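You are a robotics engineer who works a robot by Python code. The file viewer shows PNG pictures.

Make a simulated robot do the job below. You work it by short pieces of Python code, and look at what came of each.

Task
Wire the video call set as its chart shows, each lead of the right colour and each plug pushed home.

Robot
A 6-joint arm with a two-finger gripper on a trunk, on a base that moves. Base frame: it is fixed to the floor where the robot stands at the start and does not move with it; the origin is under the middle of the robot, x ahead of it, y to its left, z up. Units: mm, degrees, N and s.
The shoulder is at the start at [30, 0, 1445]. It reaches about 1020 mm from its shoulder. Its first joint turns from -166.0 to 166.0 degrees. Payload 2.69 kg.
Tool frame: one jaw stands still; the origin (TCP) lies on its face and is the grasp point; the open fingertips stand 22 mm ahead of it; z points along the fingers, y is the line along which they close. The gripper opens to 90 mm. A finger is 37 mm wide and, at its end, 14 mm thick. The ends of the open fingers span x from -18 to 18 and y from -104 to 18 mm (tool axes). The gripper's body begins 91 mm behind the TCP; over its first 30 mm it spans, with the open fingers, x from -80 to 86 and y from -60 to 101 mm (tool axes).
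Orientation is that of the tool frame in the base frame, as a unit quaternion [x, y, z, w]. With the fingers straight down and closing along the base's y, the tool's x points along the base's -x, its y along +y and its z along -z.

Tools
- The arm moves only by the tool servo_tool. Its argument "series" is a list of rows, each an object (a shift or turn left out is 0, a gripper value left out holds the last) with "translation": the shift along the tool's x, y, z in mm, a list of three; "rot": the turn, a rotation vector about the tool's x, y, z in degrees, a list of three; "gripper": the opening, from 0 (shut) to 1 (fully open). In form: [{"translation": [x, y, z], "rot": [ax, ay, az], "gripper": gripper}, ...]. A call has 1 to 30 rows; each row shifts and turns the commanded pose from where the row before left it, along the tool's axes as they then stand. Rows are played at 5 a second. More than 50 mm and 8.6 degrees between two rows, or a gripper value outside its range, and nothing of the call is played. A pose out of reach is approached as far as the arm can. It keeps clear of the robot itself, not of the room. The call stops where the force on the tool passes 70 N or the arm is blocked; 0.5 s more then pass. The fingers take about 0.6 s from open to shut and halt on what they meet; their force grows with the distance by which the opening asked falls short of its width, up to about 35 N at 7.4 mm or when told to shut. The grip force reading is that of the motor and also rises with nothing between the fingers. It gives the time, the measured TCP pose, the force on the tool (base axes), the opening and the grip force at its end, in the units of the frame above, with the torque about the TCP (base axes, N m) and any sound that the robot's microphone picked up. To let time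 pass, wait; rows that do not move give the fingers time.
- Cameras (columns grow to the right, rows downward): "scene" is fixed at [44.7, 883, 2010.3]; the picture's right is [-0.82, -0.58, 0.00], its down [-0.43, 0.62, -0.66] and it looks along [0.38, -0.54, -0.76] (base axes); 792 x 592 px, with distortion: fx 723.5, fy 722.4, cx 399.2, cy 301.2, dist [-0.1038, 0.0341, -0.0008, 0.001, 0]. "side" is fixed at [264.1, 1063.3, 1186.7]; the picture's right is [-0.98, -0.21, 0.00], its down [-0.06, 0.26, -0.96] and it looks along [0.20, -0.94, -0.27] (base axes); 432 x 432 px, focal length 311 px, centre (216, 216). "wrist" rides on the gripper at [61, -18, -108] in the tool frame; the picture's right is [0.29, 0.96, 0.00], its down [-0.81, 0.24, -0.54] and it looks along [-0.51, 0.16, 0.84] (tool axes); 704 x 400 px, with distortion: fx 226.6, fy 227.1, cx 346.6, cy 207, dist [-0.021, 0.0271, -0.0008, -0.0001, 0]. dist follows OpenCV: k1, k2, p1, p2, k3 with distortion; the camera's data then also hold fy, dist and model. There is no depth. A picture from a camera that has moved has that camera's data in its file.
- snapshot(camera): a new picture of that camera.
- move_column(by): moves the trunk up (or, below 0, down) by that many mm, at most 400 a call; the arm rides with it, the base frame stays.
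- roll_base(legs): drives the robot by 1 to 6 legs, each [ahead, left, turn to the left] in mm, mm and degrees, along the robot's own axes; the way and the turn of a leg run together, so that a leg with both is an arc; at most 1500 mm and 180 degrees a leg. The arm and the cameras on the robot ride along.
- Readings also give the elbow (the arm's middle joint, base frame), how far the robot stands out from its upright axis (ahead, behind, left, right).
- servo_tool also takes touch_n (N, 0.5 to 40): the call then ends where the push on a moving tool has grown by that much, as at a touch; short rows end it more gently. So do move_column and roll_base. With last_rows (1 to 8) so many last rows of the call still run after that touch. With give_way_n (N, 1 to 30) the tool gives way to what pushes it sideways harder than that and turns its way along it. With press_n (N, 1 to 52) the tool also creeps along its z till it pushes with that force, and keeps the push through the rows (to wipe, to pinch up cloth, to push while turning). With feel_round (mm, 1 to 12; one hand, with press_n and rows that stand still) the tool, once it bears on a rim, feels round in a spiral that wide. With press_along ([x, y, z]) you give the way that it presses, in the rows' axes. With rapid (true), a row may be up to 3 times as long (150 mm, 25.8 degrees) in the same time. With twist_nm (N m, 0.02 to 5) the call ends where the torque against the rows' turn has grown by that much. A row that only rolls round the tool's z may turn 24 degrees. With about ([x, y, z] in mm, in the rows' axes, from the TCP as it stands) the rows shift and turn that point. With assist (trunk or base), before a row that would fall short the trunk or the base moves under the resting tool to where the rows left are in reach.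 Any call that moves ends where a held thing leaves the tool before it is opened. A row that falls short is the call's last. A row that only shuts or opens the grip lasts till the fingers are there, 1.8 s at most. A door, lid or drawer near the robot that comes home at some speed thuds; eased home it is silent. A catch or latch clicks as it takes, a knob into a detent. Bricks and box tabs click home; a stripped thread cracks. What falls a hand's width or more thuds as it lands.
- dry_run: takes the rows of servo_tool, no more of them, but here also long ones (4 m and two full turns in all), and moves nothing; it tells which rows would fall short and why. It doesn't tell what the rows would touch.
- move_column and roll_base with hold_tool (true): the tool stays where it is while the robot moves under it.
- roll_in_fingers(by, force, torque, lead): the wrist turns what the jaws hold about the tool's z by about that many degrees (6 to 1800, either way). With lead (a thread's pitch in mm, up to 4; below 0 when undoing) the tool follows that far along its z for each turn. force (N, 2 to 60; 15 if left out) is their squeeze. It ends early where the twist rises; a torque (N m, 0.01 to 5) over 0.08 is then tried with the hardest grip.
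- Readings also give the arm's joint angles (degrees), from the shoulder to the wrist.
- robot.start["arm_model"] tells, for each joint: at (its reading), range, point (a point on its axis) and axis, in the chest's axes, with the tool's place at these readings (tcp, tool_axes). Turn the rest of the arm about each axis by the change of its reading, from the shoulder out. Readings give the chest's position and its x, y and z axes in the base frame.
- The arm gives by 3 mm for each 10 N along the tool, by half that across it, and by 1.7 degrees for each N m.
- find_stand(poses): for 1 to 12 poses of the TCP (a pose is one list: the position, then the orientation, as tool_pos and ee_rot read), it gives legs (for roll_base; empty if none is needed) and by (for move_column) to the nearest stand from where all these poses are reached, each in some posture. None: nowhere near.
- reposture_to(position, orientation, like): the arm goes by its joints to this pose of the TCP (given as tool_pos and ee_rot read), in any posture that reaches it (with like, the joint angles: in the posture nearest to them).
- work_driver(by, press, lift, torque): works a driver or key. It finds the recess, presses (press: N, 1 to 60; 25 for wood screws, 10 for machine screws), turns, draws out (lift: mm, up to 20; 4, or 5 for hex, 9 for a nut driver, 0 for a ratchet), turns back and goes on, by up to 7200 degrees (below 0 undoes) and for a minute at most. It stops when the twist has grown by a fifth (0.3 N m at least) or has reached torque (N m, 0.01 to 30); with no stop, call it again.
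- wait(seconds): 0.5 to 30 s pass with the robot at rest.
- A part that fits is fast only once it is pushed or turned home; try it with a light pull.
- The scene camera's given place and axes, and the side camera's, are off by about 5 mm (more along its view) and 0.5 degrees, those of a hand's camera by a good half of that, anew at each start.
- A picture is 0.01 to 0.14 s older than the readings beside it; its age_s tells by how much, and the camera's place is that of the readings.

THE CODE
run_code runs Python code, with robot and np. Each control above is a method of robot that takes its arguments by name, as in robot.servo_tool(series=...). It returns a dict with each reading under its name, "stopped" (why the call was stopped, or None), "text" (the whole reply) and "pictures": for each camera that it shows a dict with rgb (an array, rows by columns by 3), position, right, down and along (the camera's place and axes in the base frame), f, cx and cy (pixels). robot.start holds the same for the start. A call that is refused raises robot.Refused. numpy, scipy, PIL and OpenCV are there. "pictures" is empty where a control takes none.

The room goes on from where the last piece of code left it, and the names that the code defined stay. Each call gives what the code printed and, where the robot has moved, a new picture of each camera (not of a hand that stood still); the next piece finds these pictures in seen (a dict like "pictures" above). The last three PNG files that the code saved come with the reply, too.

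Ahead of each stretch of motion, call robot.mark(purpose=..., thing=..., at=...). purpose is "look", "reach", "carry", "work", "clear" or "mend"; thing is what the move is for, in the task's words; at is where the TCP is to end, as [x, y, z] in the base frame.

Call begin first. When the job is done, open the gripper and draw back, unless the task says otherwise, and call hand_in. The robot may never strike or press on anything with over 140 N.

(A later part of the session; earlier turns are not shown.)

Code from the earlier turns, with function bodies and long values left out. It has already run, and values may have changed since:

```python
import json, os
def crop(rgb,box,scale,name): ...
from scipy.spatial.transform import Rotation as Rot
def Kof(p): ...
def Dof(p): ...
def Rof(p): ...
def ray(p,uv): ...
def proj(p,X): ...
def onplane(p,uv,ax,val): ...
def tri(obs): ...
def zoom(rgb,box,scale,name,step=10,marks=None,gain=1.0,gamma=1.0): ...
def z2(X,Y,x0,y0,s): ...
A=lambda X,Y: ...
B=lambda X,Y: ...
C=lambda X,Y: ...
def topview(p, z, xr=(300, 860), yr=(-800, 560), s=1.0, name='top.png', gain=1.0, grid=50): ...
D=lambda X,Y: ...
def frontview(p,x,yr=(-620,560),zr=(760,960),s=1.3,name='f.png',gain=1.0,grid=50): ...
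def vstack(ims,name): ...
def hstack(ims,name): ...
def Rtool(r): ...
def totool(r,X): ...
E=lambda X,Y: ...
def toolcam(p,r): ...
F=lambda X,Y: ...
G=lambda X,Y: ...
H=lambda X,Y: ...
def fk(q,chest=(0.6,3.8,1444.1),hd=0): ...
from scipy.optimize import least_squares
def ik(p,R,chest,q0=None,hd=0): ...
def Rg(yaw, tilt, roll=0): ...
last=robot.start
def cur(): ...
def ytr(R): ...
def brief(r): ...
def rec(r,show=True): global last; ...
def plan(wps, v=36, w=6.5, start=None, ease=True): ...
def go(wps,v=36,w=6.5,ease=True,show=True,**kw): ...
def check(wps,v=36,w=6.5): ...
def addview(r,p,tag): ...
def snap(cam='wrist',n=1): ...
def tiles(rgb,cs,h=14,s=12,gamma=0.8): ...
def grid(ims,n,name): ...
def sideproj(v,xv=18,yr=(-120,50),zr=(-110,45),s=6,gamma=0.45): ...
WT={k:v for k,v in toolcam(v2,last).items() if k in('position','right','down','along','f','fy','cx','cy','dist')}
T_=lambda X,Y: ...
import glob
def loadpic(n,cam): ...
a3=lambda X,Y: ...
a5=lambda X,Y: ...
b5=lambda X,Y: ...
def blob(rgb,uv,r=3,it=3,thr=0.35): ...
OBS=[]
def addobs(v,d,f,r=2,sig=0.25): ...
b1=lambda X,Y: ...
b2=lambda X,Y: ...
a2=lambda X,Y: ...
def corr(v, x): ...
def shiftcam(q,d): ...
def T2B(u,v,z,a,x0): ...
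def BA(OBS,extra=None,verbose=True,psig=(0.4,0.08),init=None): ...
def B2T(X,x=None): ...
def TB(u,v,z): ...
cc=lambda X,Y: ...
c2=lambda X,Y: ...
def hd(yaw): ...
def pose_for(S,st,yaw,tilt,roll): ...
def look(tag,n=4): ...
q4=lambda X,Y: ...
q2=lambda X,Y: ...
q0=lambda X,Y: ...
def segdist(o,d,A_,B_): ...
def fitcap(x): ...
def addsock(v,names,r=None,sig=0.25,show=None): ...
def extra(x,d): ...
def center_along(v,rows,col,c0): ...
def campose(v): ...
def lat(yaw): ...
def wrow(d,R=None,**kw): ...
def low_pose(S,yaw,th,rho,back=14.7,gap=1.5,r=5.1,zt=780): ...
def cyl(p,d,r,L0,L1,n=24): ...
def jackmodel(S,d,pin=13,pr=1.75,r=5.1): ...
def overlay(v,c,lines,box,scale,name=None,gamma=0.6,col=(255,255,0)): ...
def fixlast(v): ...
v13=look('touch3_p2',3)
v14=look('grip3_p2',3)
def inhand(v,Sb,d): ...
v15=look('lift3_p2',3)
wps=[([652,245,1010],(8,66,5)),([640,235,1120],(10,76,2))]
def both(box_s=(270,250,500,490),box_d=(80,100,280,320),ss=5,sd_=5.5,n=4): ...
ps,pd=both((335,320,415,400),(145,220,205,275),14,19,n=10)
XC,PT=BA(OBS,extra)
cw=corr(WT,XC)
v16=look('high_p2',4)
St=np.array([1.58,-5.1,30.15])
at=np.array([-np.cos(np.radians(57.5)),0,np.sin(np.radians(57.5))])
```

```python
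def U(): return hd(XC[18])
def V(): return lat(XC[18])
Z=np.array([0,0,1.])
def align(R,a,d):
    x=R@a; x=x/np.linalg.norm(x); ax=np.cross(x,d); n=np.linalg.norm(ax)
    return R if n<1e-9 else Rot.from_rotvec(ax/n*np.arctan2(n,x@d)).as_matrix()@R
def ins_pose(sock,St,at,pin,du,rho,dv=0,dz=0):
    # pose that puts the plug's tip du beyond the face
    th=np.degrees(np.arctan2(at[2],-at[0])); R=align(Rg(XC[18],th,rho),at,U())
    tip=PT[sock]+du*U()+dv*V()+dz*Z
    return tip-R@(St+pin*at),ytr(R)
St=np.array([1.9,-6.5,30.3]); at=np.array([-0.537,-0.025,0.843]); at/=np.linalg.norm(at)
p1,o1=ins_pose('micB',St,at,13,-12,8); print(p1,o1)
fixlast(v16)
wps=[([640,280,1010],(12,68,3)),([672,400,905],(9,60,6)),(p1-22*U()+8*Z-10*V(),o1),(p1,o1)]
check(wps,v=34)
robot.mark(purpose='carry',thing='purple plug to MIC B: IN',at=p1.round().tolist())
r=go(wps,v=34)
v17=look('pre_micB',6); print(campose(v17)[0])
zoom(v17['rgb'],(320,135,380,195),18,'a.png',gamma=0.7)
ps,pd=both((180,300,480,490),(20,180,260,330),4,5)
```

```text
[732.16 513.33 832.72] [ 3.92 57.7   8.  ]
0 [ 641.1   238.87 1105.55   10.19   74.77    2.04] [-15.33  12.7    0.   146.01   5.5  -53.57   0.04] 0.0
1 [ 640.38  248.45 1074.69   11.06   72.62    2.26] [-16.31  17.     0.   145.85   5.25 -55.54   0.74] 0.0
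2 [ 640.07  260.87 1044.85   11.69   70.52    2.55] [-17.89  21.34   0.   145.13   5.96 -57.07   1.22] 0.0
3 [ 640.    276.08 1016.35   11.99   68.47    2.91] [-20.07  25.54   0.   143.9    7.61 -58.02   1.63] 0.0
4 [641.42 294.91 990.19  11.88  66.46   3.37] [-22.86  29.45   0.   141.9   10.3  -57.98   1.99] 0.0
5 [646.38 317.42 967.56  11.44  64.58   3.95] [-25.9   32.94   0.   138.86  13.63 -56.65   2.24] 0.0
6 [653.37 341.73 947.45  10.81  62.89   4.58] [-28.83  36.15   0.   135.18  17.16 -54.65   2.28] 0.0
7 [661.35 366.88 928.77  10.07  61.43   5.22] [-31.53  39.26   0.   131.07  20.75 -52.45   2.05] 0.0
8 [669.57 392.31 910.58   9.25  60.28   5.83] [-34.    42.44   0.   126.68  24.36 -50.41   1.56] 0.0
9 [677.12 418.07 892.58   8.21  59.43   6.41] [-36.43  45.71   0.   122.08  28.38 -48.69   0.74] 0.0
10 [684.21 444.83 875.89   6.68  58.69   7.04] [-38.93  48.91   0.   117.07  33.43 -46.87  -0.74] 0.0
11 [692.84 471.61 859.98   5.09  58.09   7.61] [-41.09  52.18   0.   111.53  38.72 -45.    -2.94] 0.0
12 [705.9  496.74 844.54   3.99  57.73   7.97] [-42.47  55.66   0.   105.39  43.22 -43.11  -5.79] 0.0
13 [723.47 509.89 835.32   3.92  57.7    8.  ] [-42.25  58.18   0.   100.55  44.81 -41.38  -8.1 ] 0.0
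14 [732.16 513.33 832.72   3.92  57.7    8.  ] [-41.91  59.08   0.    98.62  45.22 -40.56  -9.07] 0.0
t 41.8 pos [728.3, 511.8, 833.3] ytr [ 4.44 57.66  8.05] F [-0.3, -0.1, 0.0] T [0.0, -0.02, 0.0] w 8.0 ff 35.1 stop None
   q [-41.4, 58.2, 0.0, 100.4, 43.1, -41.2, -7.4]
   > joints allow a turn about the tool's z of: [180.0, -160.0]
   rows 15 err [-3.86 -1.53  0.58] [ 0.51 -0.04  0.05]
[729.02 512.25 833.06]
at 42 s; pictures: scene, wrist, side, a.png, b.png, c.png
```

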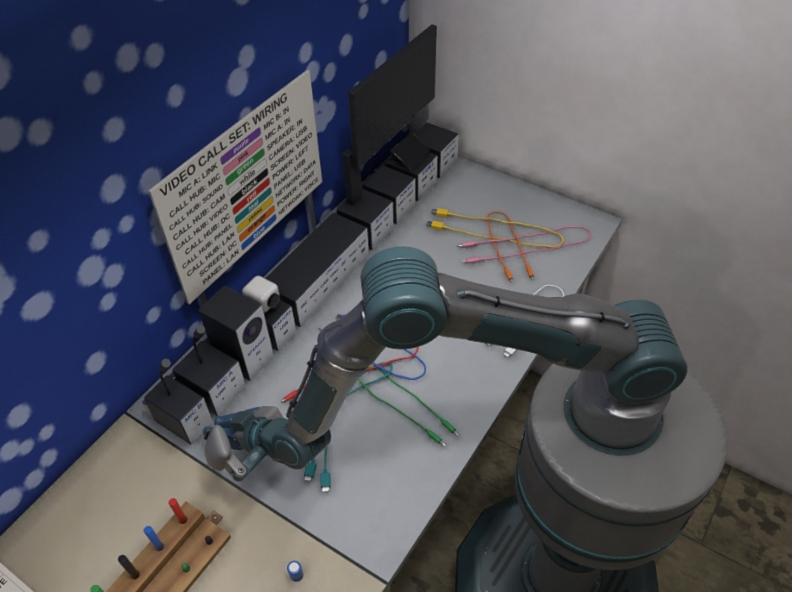

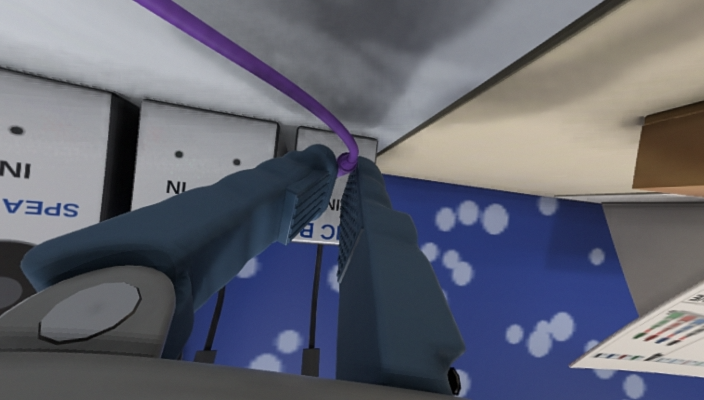

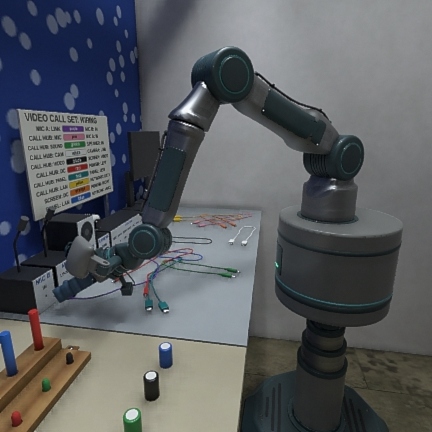

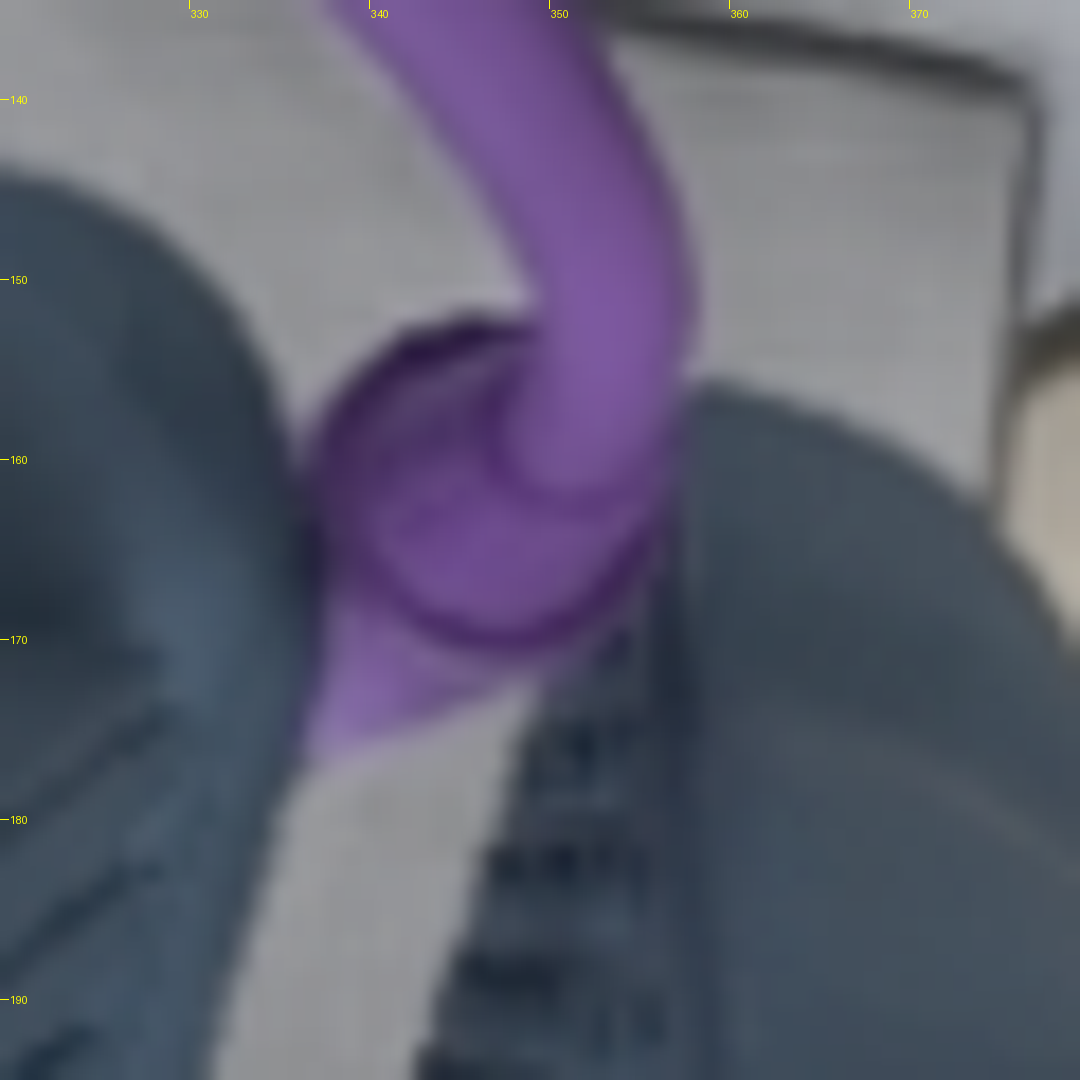

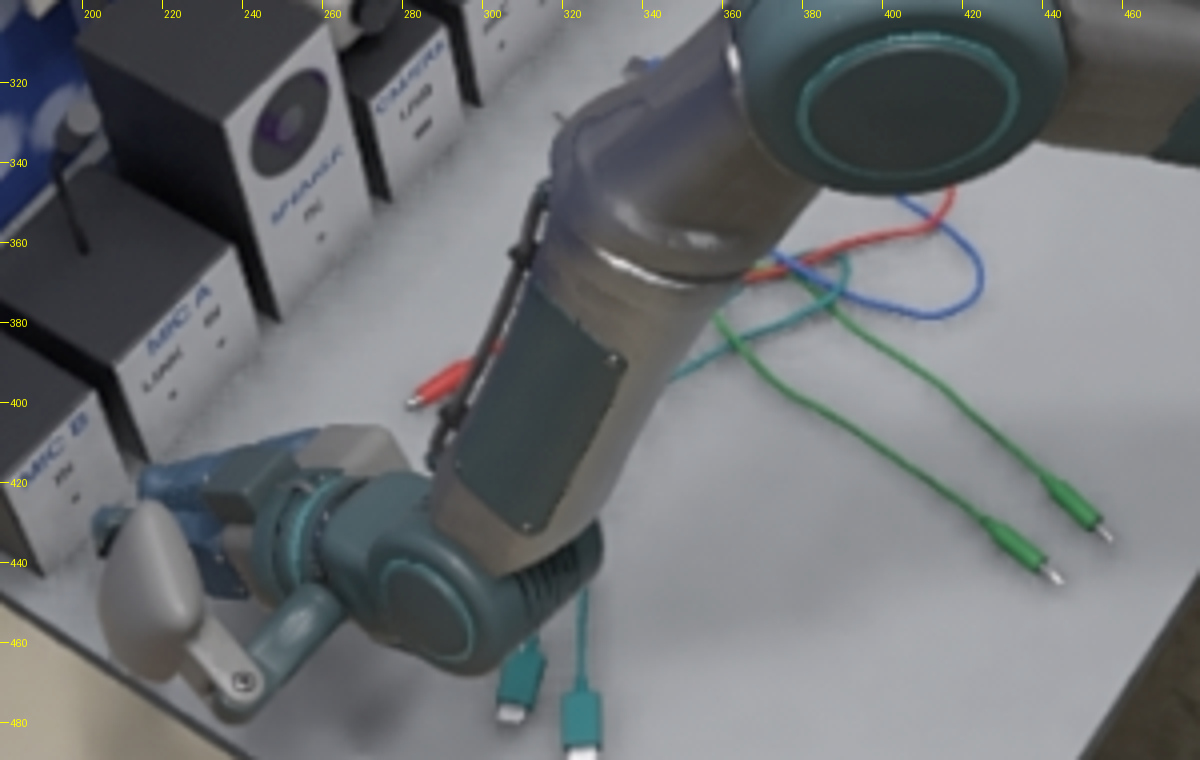

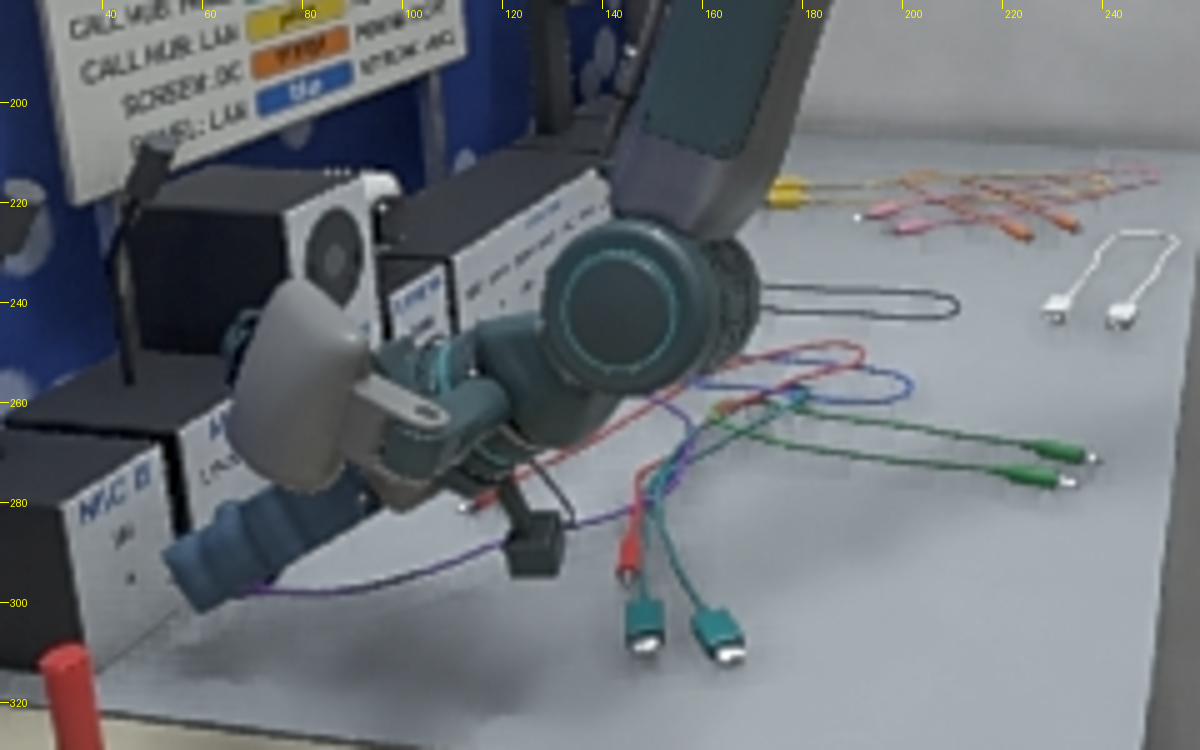

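```python
fs=sorted(glob.glob('pics/*_wrist.json'))
for f in fs[-16:]: print(f,json.load(open(f))['position'])
n_hi=[int(f[5:8]) for f in fs if json.load(open(f))['position'][2]>1050 and int(f[5:8])>20]; print(n_hi)
def avgpics(cam,lo,hi):
    ns=[int(f[5:8]) for f in sorted(glob.glob(f'pics/*_{cam}.json')) if lo<=int(f[5:8])<=hi]; ps_=[loadpic(n,cam) for n in ns]
    p=ps_[0]; p['rgb']=np.mean([x['rgb'] for x in ps_],0).round().astype(np.uint8); p['tag']=cam; print(cam,len(ns)); return p
shi=avgpics('scene',min(n_hi),max(n_hi)); dhi=avgpics('side',min(n_hi),max(n_hi))
ph,Rh=campose(v16)
def tw(L,p,R): return [np.array(x)@R.T+p for x in L]
FING=[np.array([[15.4,0,22],[-15.4,0,22],[-15.4,0,-40]]),np.array([[15.4,0,22],[15.4,0,-40]])]
mod=tw(jackmodel(St,at)+FING,ph,Rh)
hstack([overlay(shi,corr(shi,XC),[],(305,238,340,273),17),overlay(shi,corr(shi,XC),mod,(305,238,340,273),17)],'a.png')
hstack([overlay(dhi,corr(dhi,XC),[],(126,142,156,172),20),overlay(dhi,corr(dhi,XC),mod,(126,142,156,172),20)],'b.png')
pn,Rn=campose(v17); mod=tw(jackmodel(St,at)+FING,pn,Rn); rr,pd=snap('side',12); pd['tag']='side'
hstack([overlay(pd,corr(pd,XC),[],(42,280,77,310),17),overlay(pd,corr(pd,XC),mod,(42,280,77,310),17)],'c.png')
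```

```text
pics/122_wrist.json [549.2, 225.9, 900.4]
pics/123_wrist.json [549.2, 225.9, 900.4]
pics/124_wrist.json [549.2, 225.9, 900.4]
pics/131_wrist.json [549.2, 225.9, 900.4]
pics/141_wrist.json [527.2, 197.7, 1087.1]
pics/162_wrist.json [527.2, 197.7, 1087.1]
pics/163_wrist.json [527.2, 197.7, 1087.1]
pics/164_wrist.json [527.2, 197.7, 1087.1]
pics/165_wrist.json [527.2, 197.7, 1087.1]
pics/167_wrist.json [607.3, 483.9, 836.2]
pics/168_wrist.json [607.5, 483.9, 836.0]
pics/169_wrist.json [607.5, 483.9, 836.0]
pics/170_wrist.json [607.5, 483.9, 836.0]
pics/171_wrist.json [607.5, 483.9, 836.0]
pics/172_wrist.json [607.5, 483.9, 836.0]
pics/181_wrist.json [607.5, 483.9, 836.0]
[141, 162, 163, 164, 165]
scene 11
side 11
at 42 s; pictures: a.png, b.png, c.png
```

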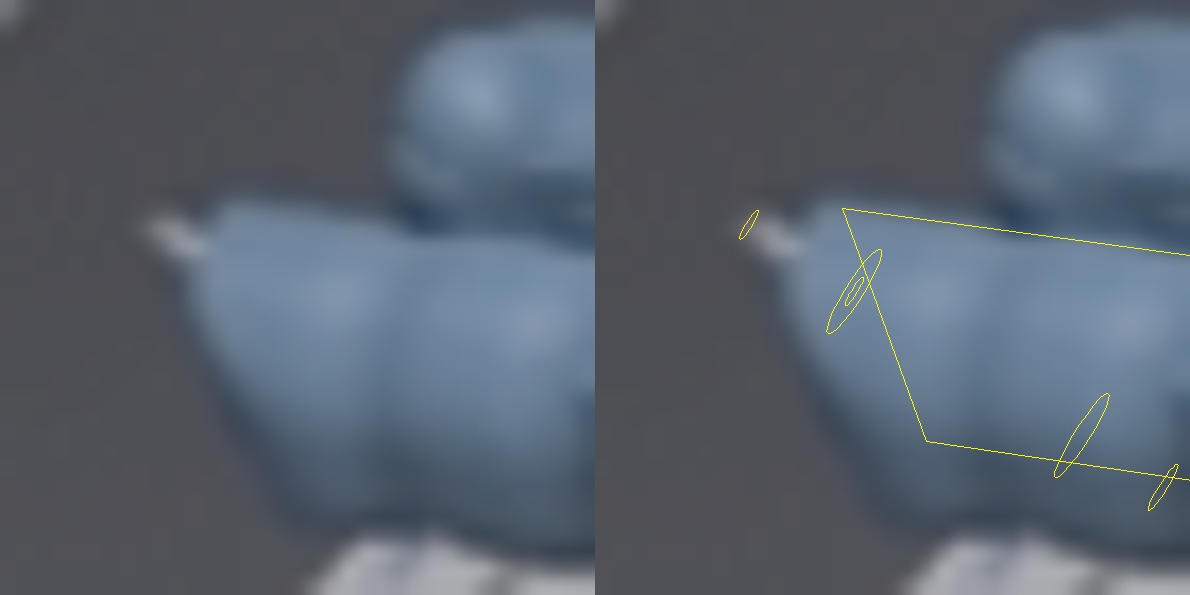

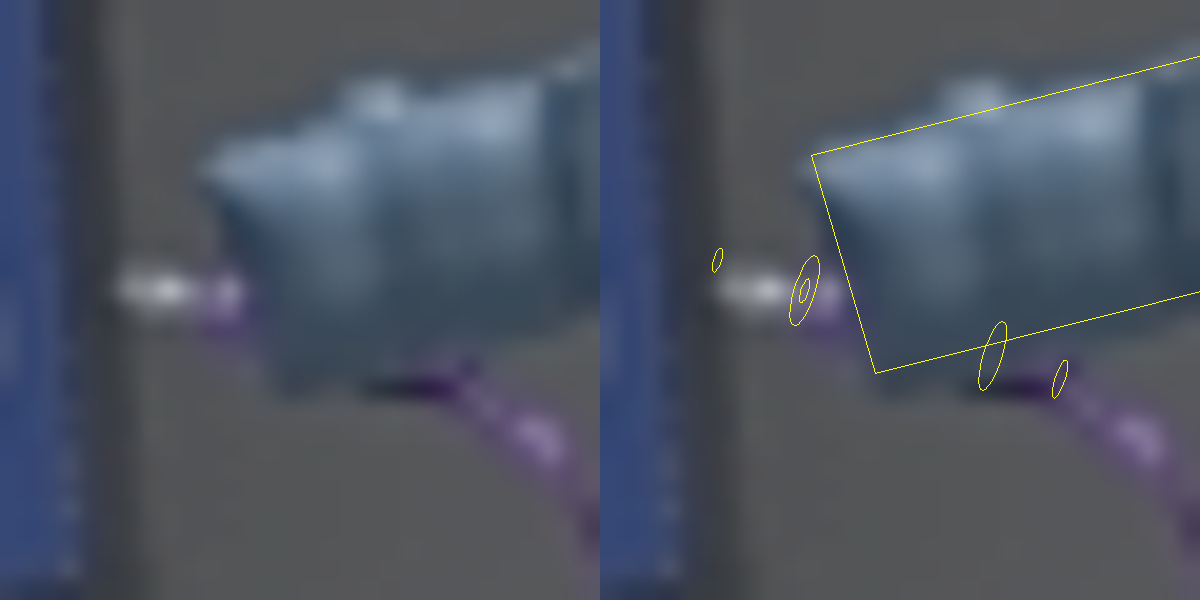

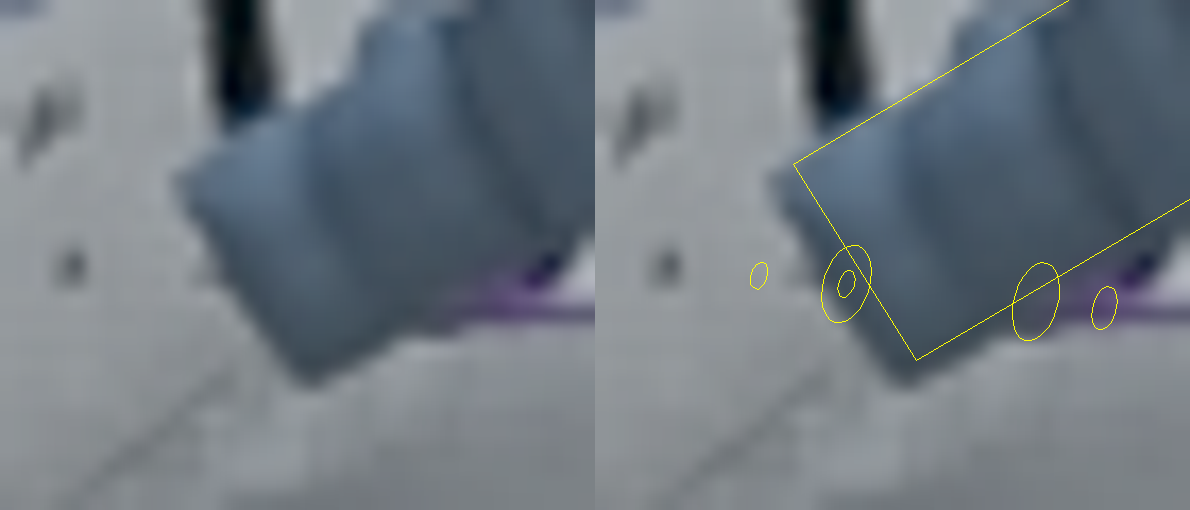

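```python
zz=lambda X,Y:np.array(z2(X,Y,320,135,18))
def circ_res(c,C0,a,r,uv):
    d=ray(c,uv); t=((C0-c['position'])@a)/(d@a); return np.linalg.norm(c['position']+t*d-C0)-r
def line_res(c,C0,a,r,uv):
    d=ray(c,uv); n=np.cross(d,a); n/=np.linalg.norm(n); return abs((C0-c['position'])@n)-r
def adir(p,y): return np.array([-np.cos(np.radians(p))*np.cos(np.radians(y)),np.sin(np.radians(y)),np.sin(np.radians(p))*np.cos(np.radians(y))])
rear=[zz(*p) for p in [(308,440),(342,378),(402,328),(470,310),(525,313),(655,555),(610,625)]]; tang=[zz(*p) for p in [(540,680),(480,705),(420,732),(360,753),(312,768)]]
ring=[zz(*p) for p in [(360,510),(380,575),(440,627),(510,642),(580,615),(635,545)]]; rend=[zz(*p) for p in [(492,430),(510,480),(560,505),(620,500)]]
cS=corr(shi,XC); cD=corr(dhi,XC)
def f(x,use=(1,1)):
    C0=x[:3]; a=adir(x[3],x[4]); out=[circ_res(cw,C0,a,x[5],u)/0.15 for u in rear]+[line_res(cw,C0,a,x[5],u)/0.12 for u in tang]
    out+=[circ_res(cw,C0,a,x[6],u)/0.2 for u in ring]+[circ_res(cw,C0-10*a,a,x[7],u)/0.3 for u in rend]
    out+=[((C0+28*a-St)@at)/0.8,(x[5]-5.1)/0.15,(x[6]-4)/0.3,(x[7]-2.5)/0.3]
    tip=Rh@(C0+40.5*a)+ph
    out+=list(use[0]*(proj(cS,tip)-z2(152,228,305,238,17))/0.6)+list(use[1]*(proj(cD,tip)-np.array(z2(120,283,126,142,20))+[0,0.4])/0.5)
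    return out
for use in [(0,0),(1,0),(1,1)]:
    s_=least_squares(f,np.r_[St-28*at,57.5,-3,5.1,4,2.5],args=(use,)); x=s_.x; a=adir(x[3],x[4]); print(x,'tip',x[:3]+41*a,np.round(s_.fun,1))
St2=x[:3]+28*a; at2=a
overlay(v17,cw,jackmodel(St2,at2),(320,135,380,195),16,'a.png')
addsock(v17,['spk','micA','link'])
```

```text
[17.11 -5.89  6.29 57.96 -4.85  5.38  4.22  2.17] tip [-4.56 -9.35 40.92] [ 1.4  0.5  0.1 -0.3  0.1 -0.9 -1.5  0.9  0.9  1.3  0.2 -1.4 -1.4 -0.6 -0.3  0.4  0.7  1.8  0.7  0.1 -1.2 -0.7 -0.6  1.8  0.7 -1.1  0.  -0.   0.  -0. ]
[16.94 -5.81  6.79 58.94 -3.62  5.39  4.22  2.06] tip [-4.18 -8.39 41.84] [ 1.5  0.6  0.2 -0.2 -0.  -1.2 -1.6  0.9  0.9  1.4  0.2 -1.3 -1.4 -0.6 -0.3  0.4  0.7  1.6  0.3 -0.4 -1.3 -0.1  0.1  1.9  0.7 -1.5  1.1 -0.4  0.  -0. ]
[16.93 -5.8   6.79 59.1  -3.42  5.39  4.22  2.04] tip [-4.09 -8.25 41.91] [ 1.5  0.6  0.2 -0.3 -0.  -1.2 -1.6  0.9  0.9  1.4  0.3 -1.3 -1.4 -0.6 -0.3  0.4  0.7  1.6  0.3 -0.5 -1.3 -0.   0.1  2.   0.7 -1.5  1.1 -0.2  0.2 -0.6]
spk [ 14.18 128.66] [2.43 1.33]
micA [177.97 153.14] [0.7  0.75]
link [235.86 161.05] [0.59 0.68]
at 42 s; pictures: a.png
```

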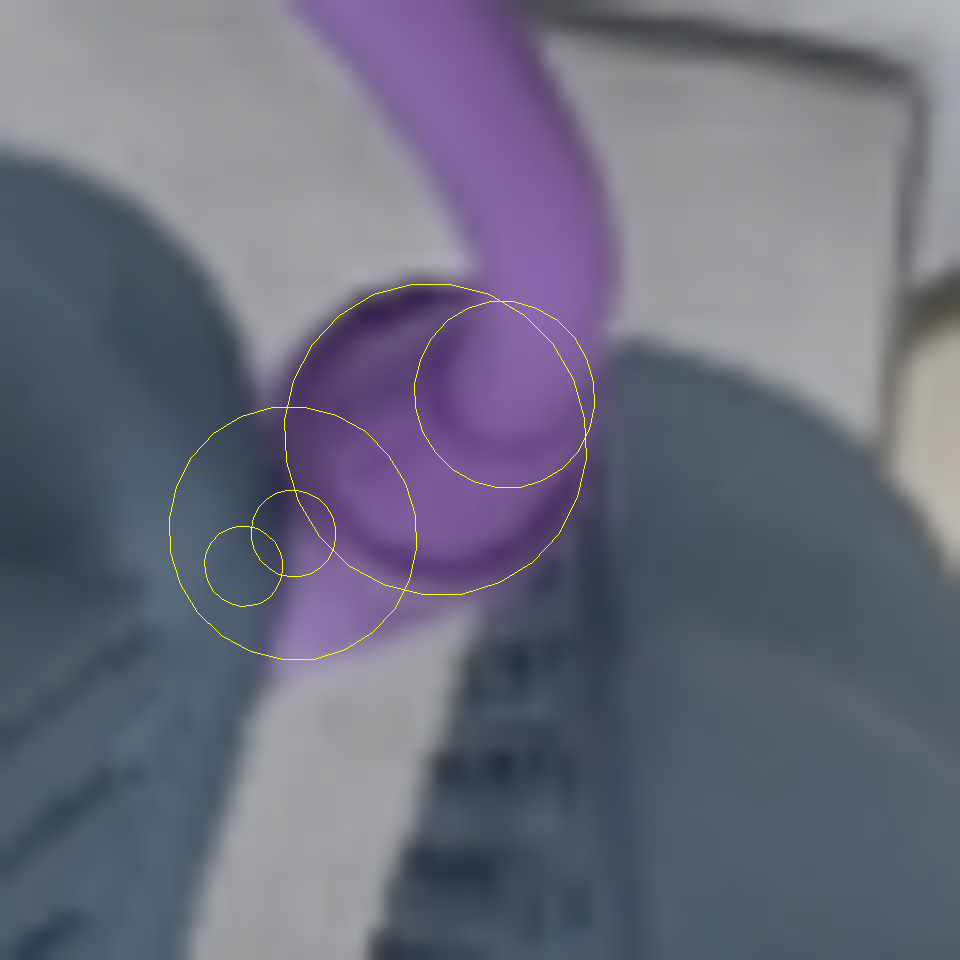

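```python
def locate(v,obs=None,ps=(0.55,0.1),verbose=True):
    # true tool pose from sockets seen in this wrist view
    c0=corr(v,XC); g=[o for o in OBS if o[0] is v] if obs is None else obs
    def f(d):
        c=shiftcam(c0,d); return np.r_[np.concatenate([(proj(c,PT[o[1]])-o[2])/(0.2+0.3*(np.linalg.norm(o[2]-[346,207])/300)**2) for o in g]),d/np.r_[[ps[0]]*3,[ps[1]]*3]]
    s=least_squares(f,np.zeros(6)); c=shiftcam(c0,s.x); cw=corr(WT,XC)
    R=Rof(c)@Rof(cw).T; p=c['position']-R@cw['position']
    if verbose: print('locate d',s.x,'res',np.round(s.fun[:-6],1),'p',p,ytr(R))
    return p,R
def setlast(p,R): last['tool_pos']=np.array(p).tolist(); last['ee_rot']=Rot.from_matrix(R).as_quat().tolist()
def tipstate(sock,p,R,St,at,pin):
    t=p+R@(St+pin*at)-PT[sock]; d=R@at
    return np.array([t@U(),t@V(),t[2]]),np.degrees([np.arcsin(d@V()),np.arcsin(d[2])])
at=adir(58.5,-4.0); St=np.array([17.0,-5.85,6.6])+28*at; print(St+13*at)
p,R=locate(v17); setlast(p,R); print(tipstate('micB',p,R,St,at,13))
p1,o1=ins_pose('micB',St,at,13,-3,8); print(p1,o1)
robot.mark(purpose='carry',thing='purple plug to MIC B: IN',at=p1.round().tolist())
r=go([(p1,o1)],v=6,w=2)
v18=look('pre2_micB',4); addsock(v18,['spk','micA','link']); p,R=locate(v18); print(tipstate('micB',p,R,St,at,13))
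zoom(v18['rgb'],(320,135,380,195),16,'a.png',gamma=0.7)
```

```text
[-4.37 -8.71 41.47]
locate d [-0.34 -0.15 -0.26  0.02  0.03 -0.06] res [-0.4 -0.3  0.4  0.  -0.1 -0. ] p [728.71 511.98 832.75] [ 4.27 57.66  8.07]
(array([-15.65,  -2.73,  -0.98]), array([-2.05, -1.4 ]))
[740.68 513.87 832.81] [ 6.52 59.06  7.98]
t 43.4 pos [739.8, 515.1, 832.4] ytr [ 6.53 58.89  8.06] F [-0.2, -0.7, -0.2] T [0.0, 0.02, 0.02] w 8.0 ff 35.4 stop None
   q [-40.3, 59.2, 0.0, 98.9, 39.4, -41.1, -6.5]
   > joints allow a turn about the tool's z of: [180.0, -160.0]
   rows 5 err [-0.88  1.23 -0.41] [ 0.01 -0.17  0.08]
Traceback (most recent call last):
  File "code46", line 20, in <module>
    v18=look('pre2_micB',4); addsock(v18,['spk','micA','link']); p,R=locate(v18); print(tipstate('micB',p,R,St,at,13))
                             ~~~~~~~^^^^^^^^^^^^^^^^^^^^^^^^^^^
  File "code25", line 8, in addsock
    b=blob(v['rgb'],uv,rr_,thr=0.3); print(k,uv,b-uv); ms.append(b)
  File "code21", line 7, in blob
    Y,X=np.mgrid[max(vi-ry,0):vi+ry+1,max(ui-rx,0):ui+rx+1]; Y=Y[:w.shape[0],:w.shape[1]];X=X[:w.shape[0],:w.shape[1]]
        ~~~~~~~~^^^^^^^^^^^^^^^^^^^^^^^^^^^^^^^^^^^^^^^^^^^
ValueError: negative dimensions are not allowed
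at 44 s; pictures: scene, wrist, side
```

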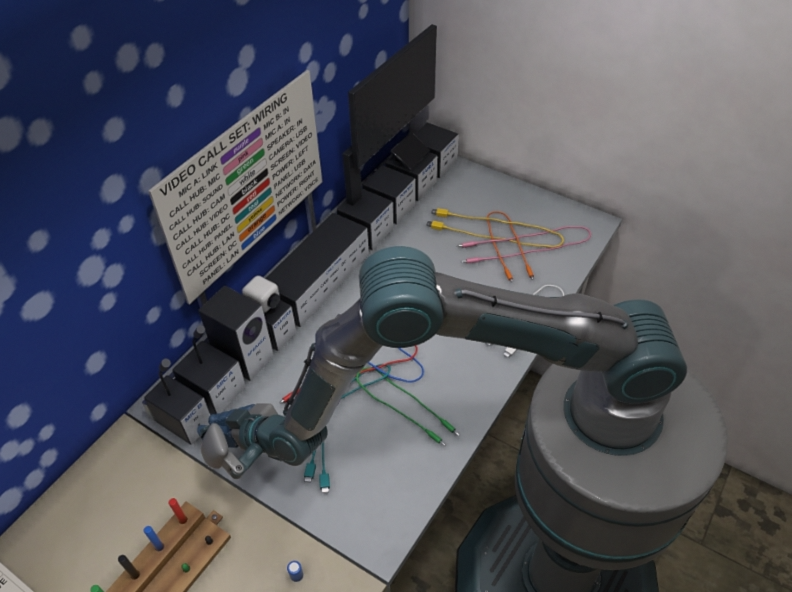

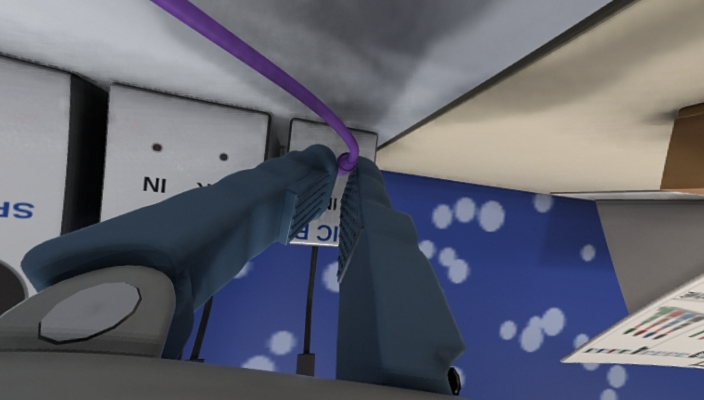

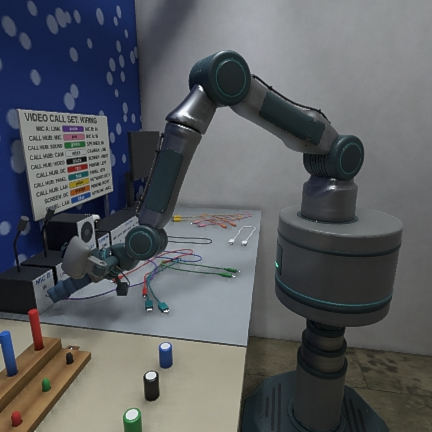

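```python
addsock(v18,['micA','link']); p,R=locate(v18); print(campose(v18)[0]); print(tipstate('micB',p,R,St,at,13))
zoom(v18['rgb'],(320,135,380,195),16,'a.png',gamma=0.7)
```

```text
micA [155.17 147.31] [ 1.55 -0.21]
link [222.01 156.86] [ 1.3  -0.22]
locate d [-0.11 -0.52  0.2  -0.01 -0.02 -0.05] res [-0.   0.1 -0.2  0. ] p [740.76 515.05 832.12] [ 6.33 58.79  8.06]
[740.85 515.67 831.89]
(array([-2.96,  1.09, -0.87]), array([-0.15, -0.27]))
at 44 s; pictures: a.png
```

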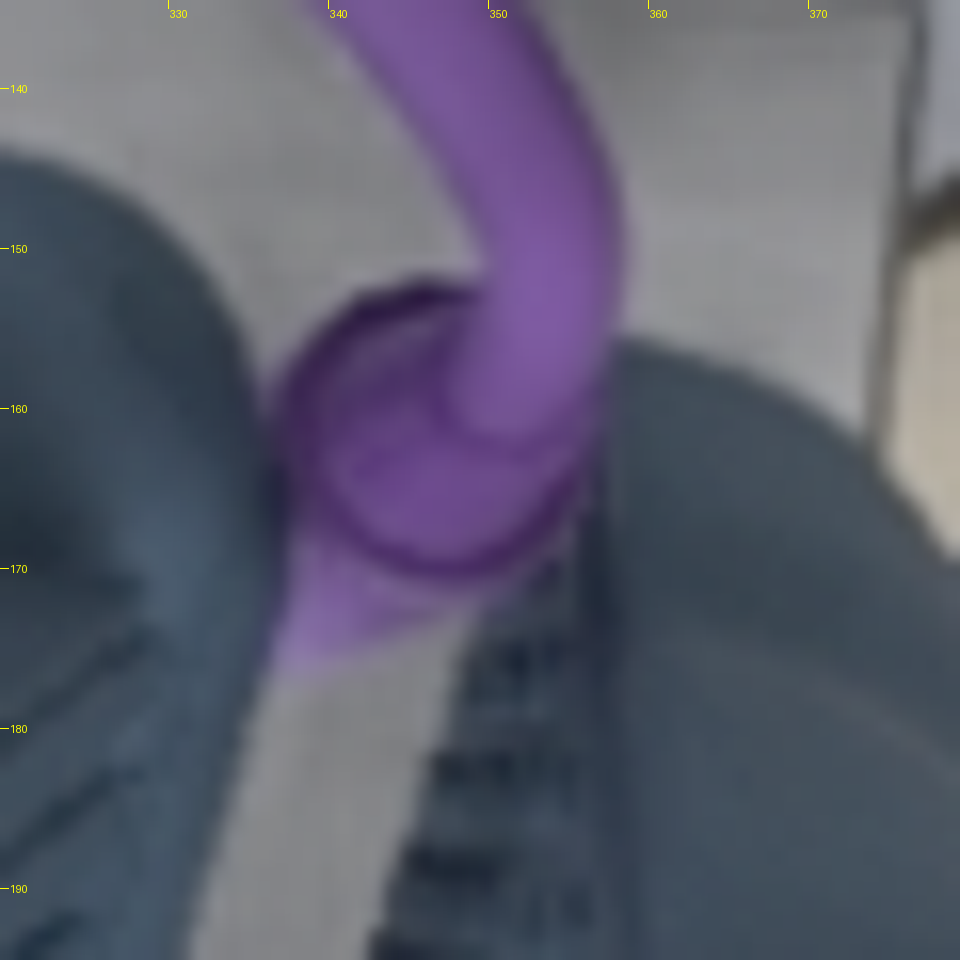

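```python
setlast(p,R); Rn=R
rows=[wrow(-1.1*V()+0.9*Z+0.5*U(),R)]+[wrow(1.5*U(),R) for _ in range(9)]
robot.mark(purpose='work',thing='purple plug into MIC B: IN',at=(p+13*U()).round().tolist())
r=rec(robot.servo_tool(series=rows,touch_n=4))
v19=look('in_micB',4); addsock(v19,['micA','link']); p,R=locate(v19); print(campose(v19)[0]); print(tipstate('micB',p,R,St,at,13))
zoom(v19['rgb'],(320,135,380,195),16,'a.png',gamma=0.7)
```

```text
t 45.8 pos [751.6, 514.0, 832.9] ytr [ 6.27 58.88  8.07] F [3.5, -1.7, 0.2] T [-0.02, -0.07, -0.05] w 8.0 ff 34.4 stop stopped in row 8: the force on the tool changed by as much as was asked; the commanded pose now lies on the row's line, as far along as the tool got
   q [-39.7, 59.6, 0.0, 97.6, 39.4, -40.5, -7.1]
   > joints allow a turn about the tool's z of: [180.0, -160.0]
   > stopped in row 8: the force on the tool changed by as much as was asked; the commanded pose now lies on the row's line, as far along as the tool got
micA [149.89 139.91] [-1.08  2.44]
link [221.1  150.52] [-0.63  2.22]
locate d [ 0.13  0.16 -1.08  0.04  0.1   0.03] res [ 0.6 -0.3 -0.4 -0.3] p [749.6  514.54 833.17] [ 6.36 58.94  8.11]
[749.49 514.32 834.43]
(array([5.89, 0.23, 0.27]), array([-0.14, -0.13]))
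at 46 s; pictures: scene, wrist, side, a.png
```

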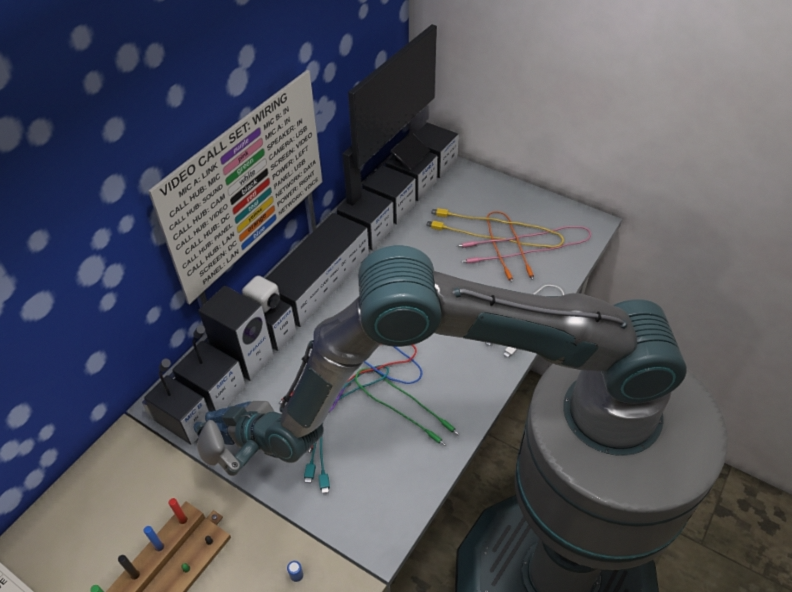

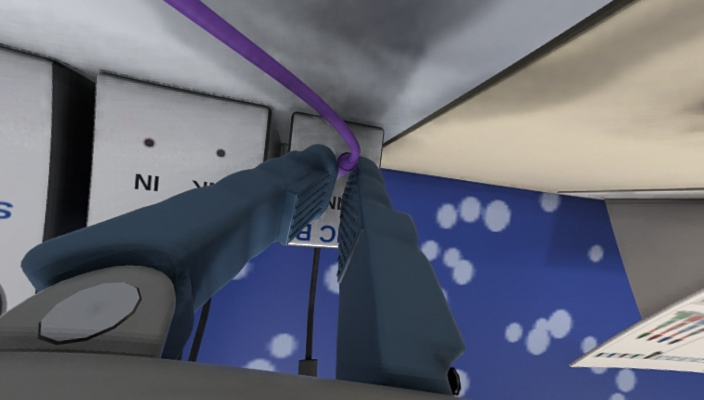

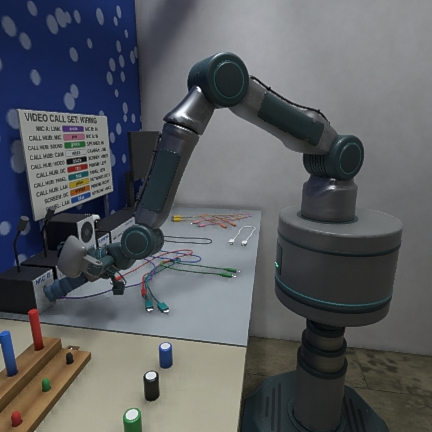

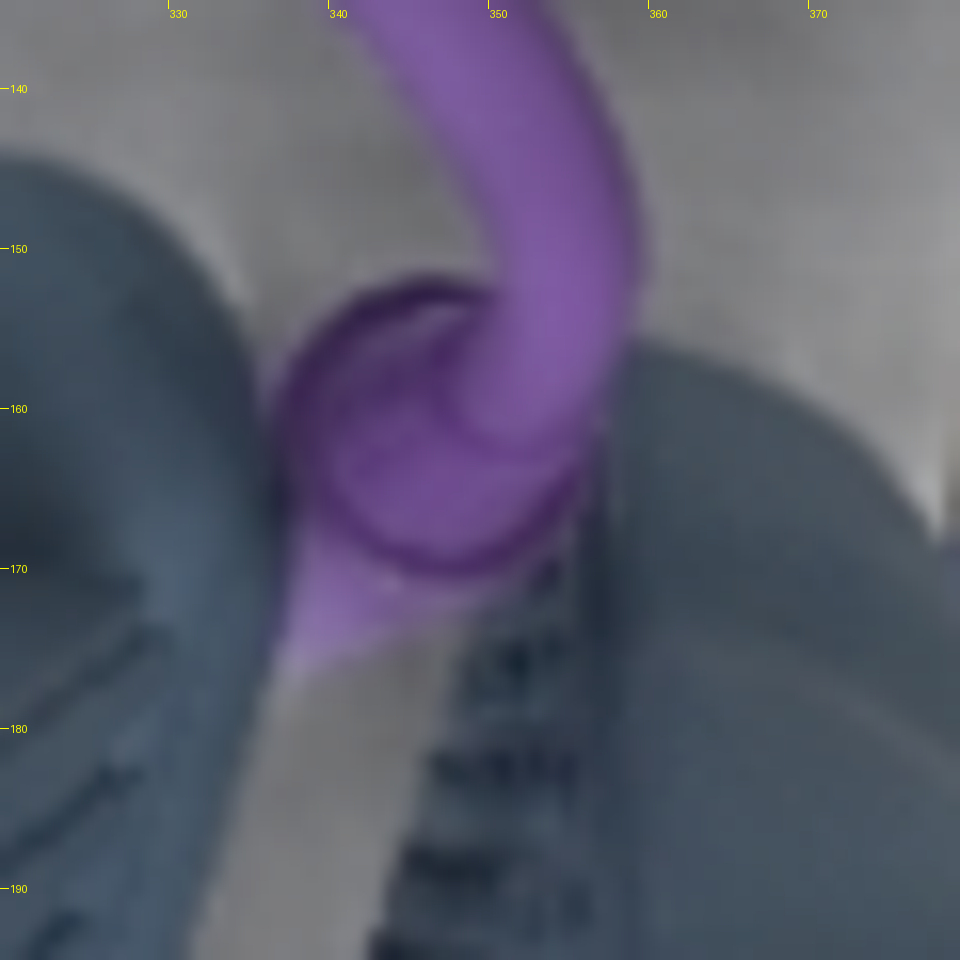

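```python
setlast(p,R)
rows=[wrow(1.5*U(),R) for _ in range(7)]
r=rec(robot.servo_tool(series=rows,touch_n=16))
v20=look('in2_micB',4); addsock(v20,['micA','link']); p,R=locate(v20); print(campose(v20)[0]); print(tipstate('micB',p,R,St,at,13))
zoom(v20['rgb'],(320,135,380,195),16,'a.png',gamma=0.7)
rr,pd=snap('side',10); zoom(pd['rgb'],(30,270,80,315),18,'b.png',gamma=0.8)
```

```text
t 47.5 pos [755.4, 515.0, 834.0] ytr [ 6.6  58.48  8.02] F [-9.3, -0.2, 0.9] T [-0.03, 0.19, 0.02] w 7.2 ff 35.3 stop None
   q [-39.3, 59.9, 0.0, 96.5, 39.5, -39.1, -7.8]
   > joints allow a turn about the tool's z of: [180.0, -160.0]
micA [143.93 140.21] [0.13 2.5 ]
link [217.99 151.29] [0.31 2.37]
locate d [ 0.02 -0.2  -1.04  0.03  0.09 -0.01] res [ 0.5 -0.1 -0.5 -0.5] p [753.73 514.56 832.12] [ 6.36 58.33  8.08]
[753.71 514.77 833.33]
(array([ 9.83,  0.1 , -1.18]), array([-0.05, -0.73]))
at 48 s; pictures: scene, wrist, side, a.png, b.png
```

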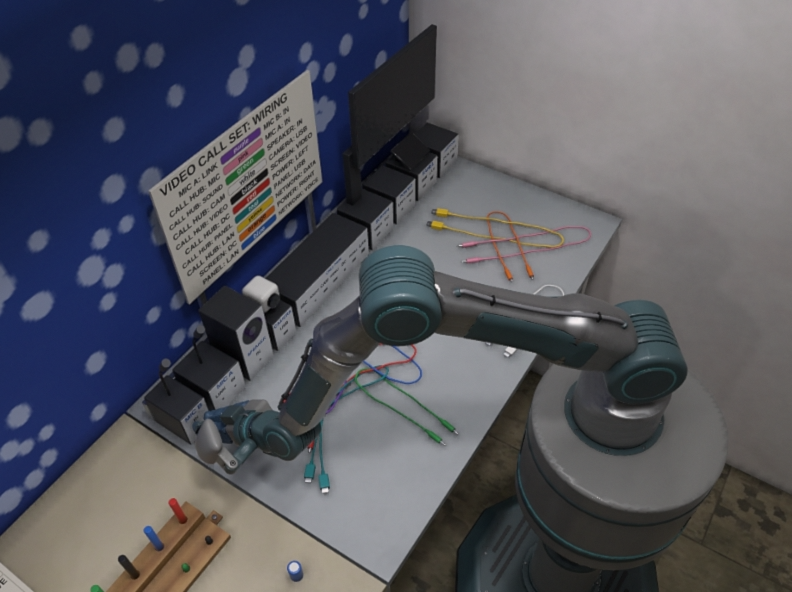

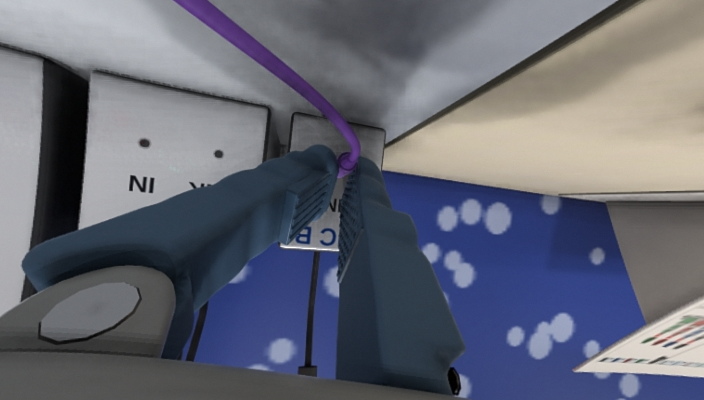

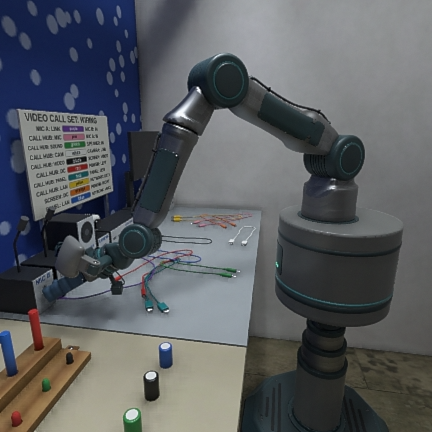

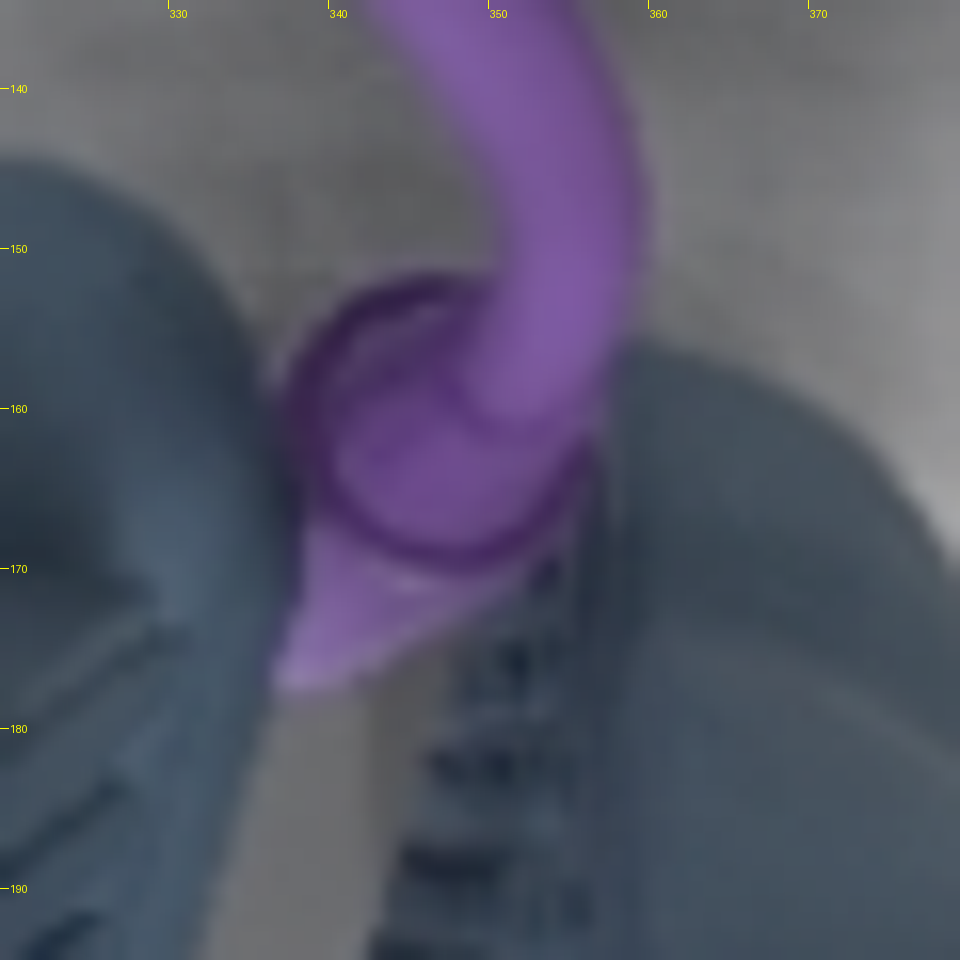

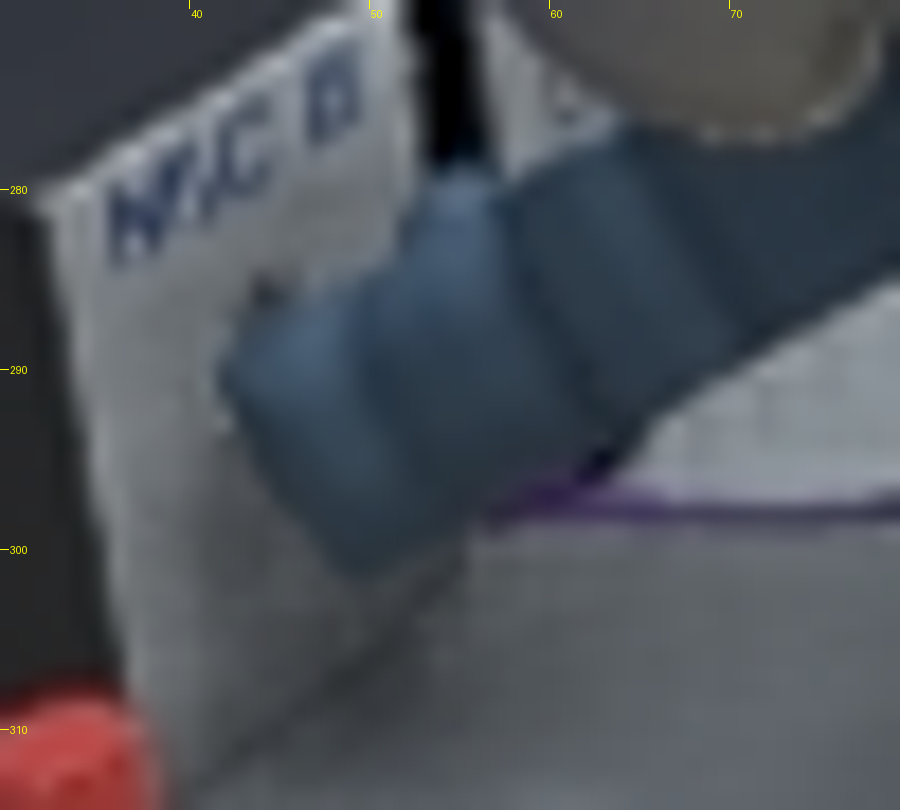

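```python
setlast(p,R)
rows=[wrow(1.2*U(),R) for _ in range(4)]+[{},{}]
r=rec(robot.servo_tool(series=rows)); 
v21=look('in3_micB',4); addsock(v21,['micA','link']); p,R=locate(v21); print(campose(v21)[0]); print(tipstate('micB',p,R,St,at,13))
zoom(v21['rgb'],(320,135,380,195),16,'a.png',gamma=0.7)
```

```text
t 48.9 pos [757.8, 514.7, 831.9] ytr [ 6.6  58.48  8.02] F [-18.2, -2.1, 1.1] T [0.0, 0.05, -0.05] w 7.2 ff 35.3 stop None
   q [-39.1, 60.1, 0.0, 96.0, 39.6, -38.7, -8.1]
   > mean force: [-17.21, -2.19, 0.92]
   > joints allow a turn about the tool's z of: [180.0, -160.0]
micA [140.77 138.98] [0.94 2.68]
link [216.51 150.47] [0.72 2.31]
locate d [-0.17 -0.33 -0.97  0.03  0.09 -0.03] res [ 0.2 -0.4 -0.2 -0.2] p [755.94 514.54 832.1 ] [ 6.36 58.3   8.01]
[756.1  514.93 833.23]
(array([12.03, -0.03, -1.2 ]), array([-0.05, -0.75]))
at 49 s; pictures: scene, wrist, side, a.png
```

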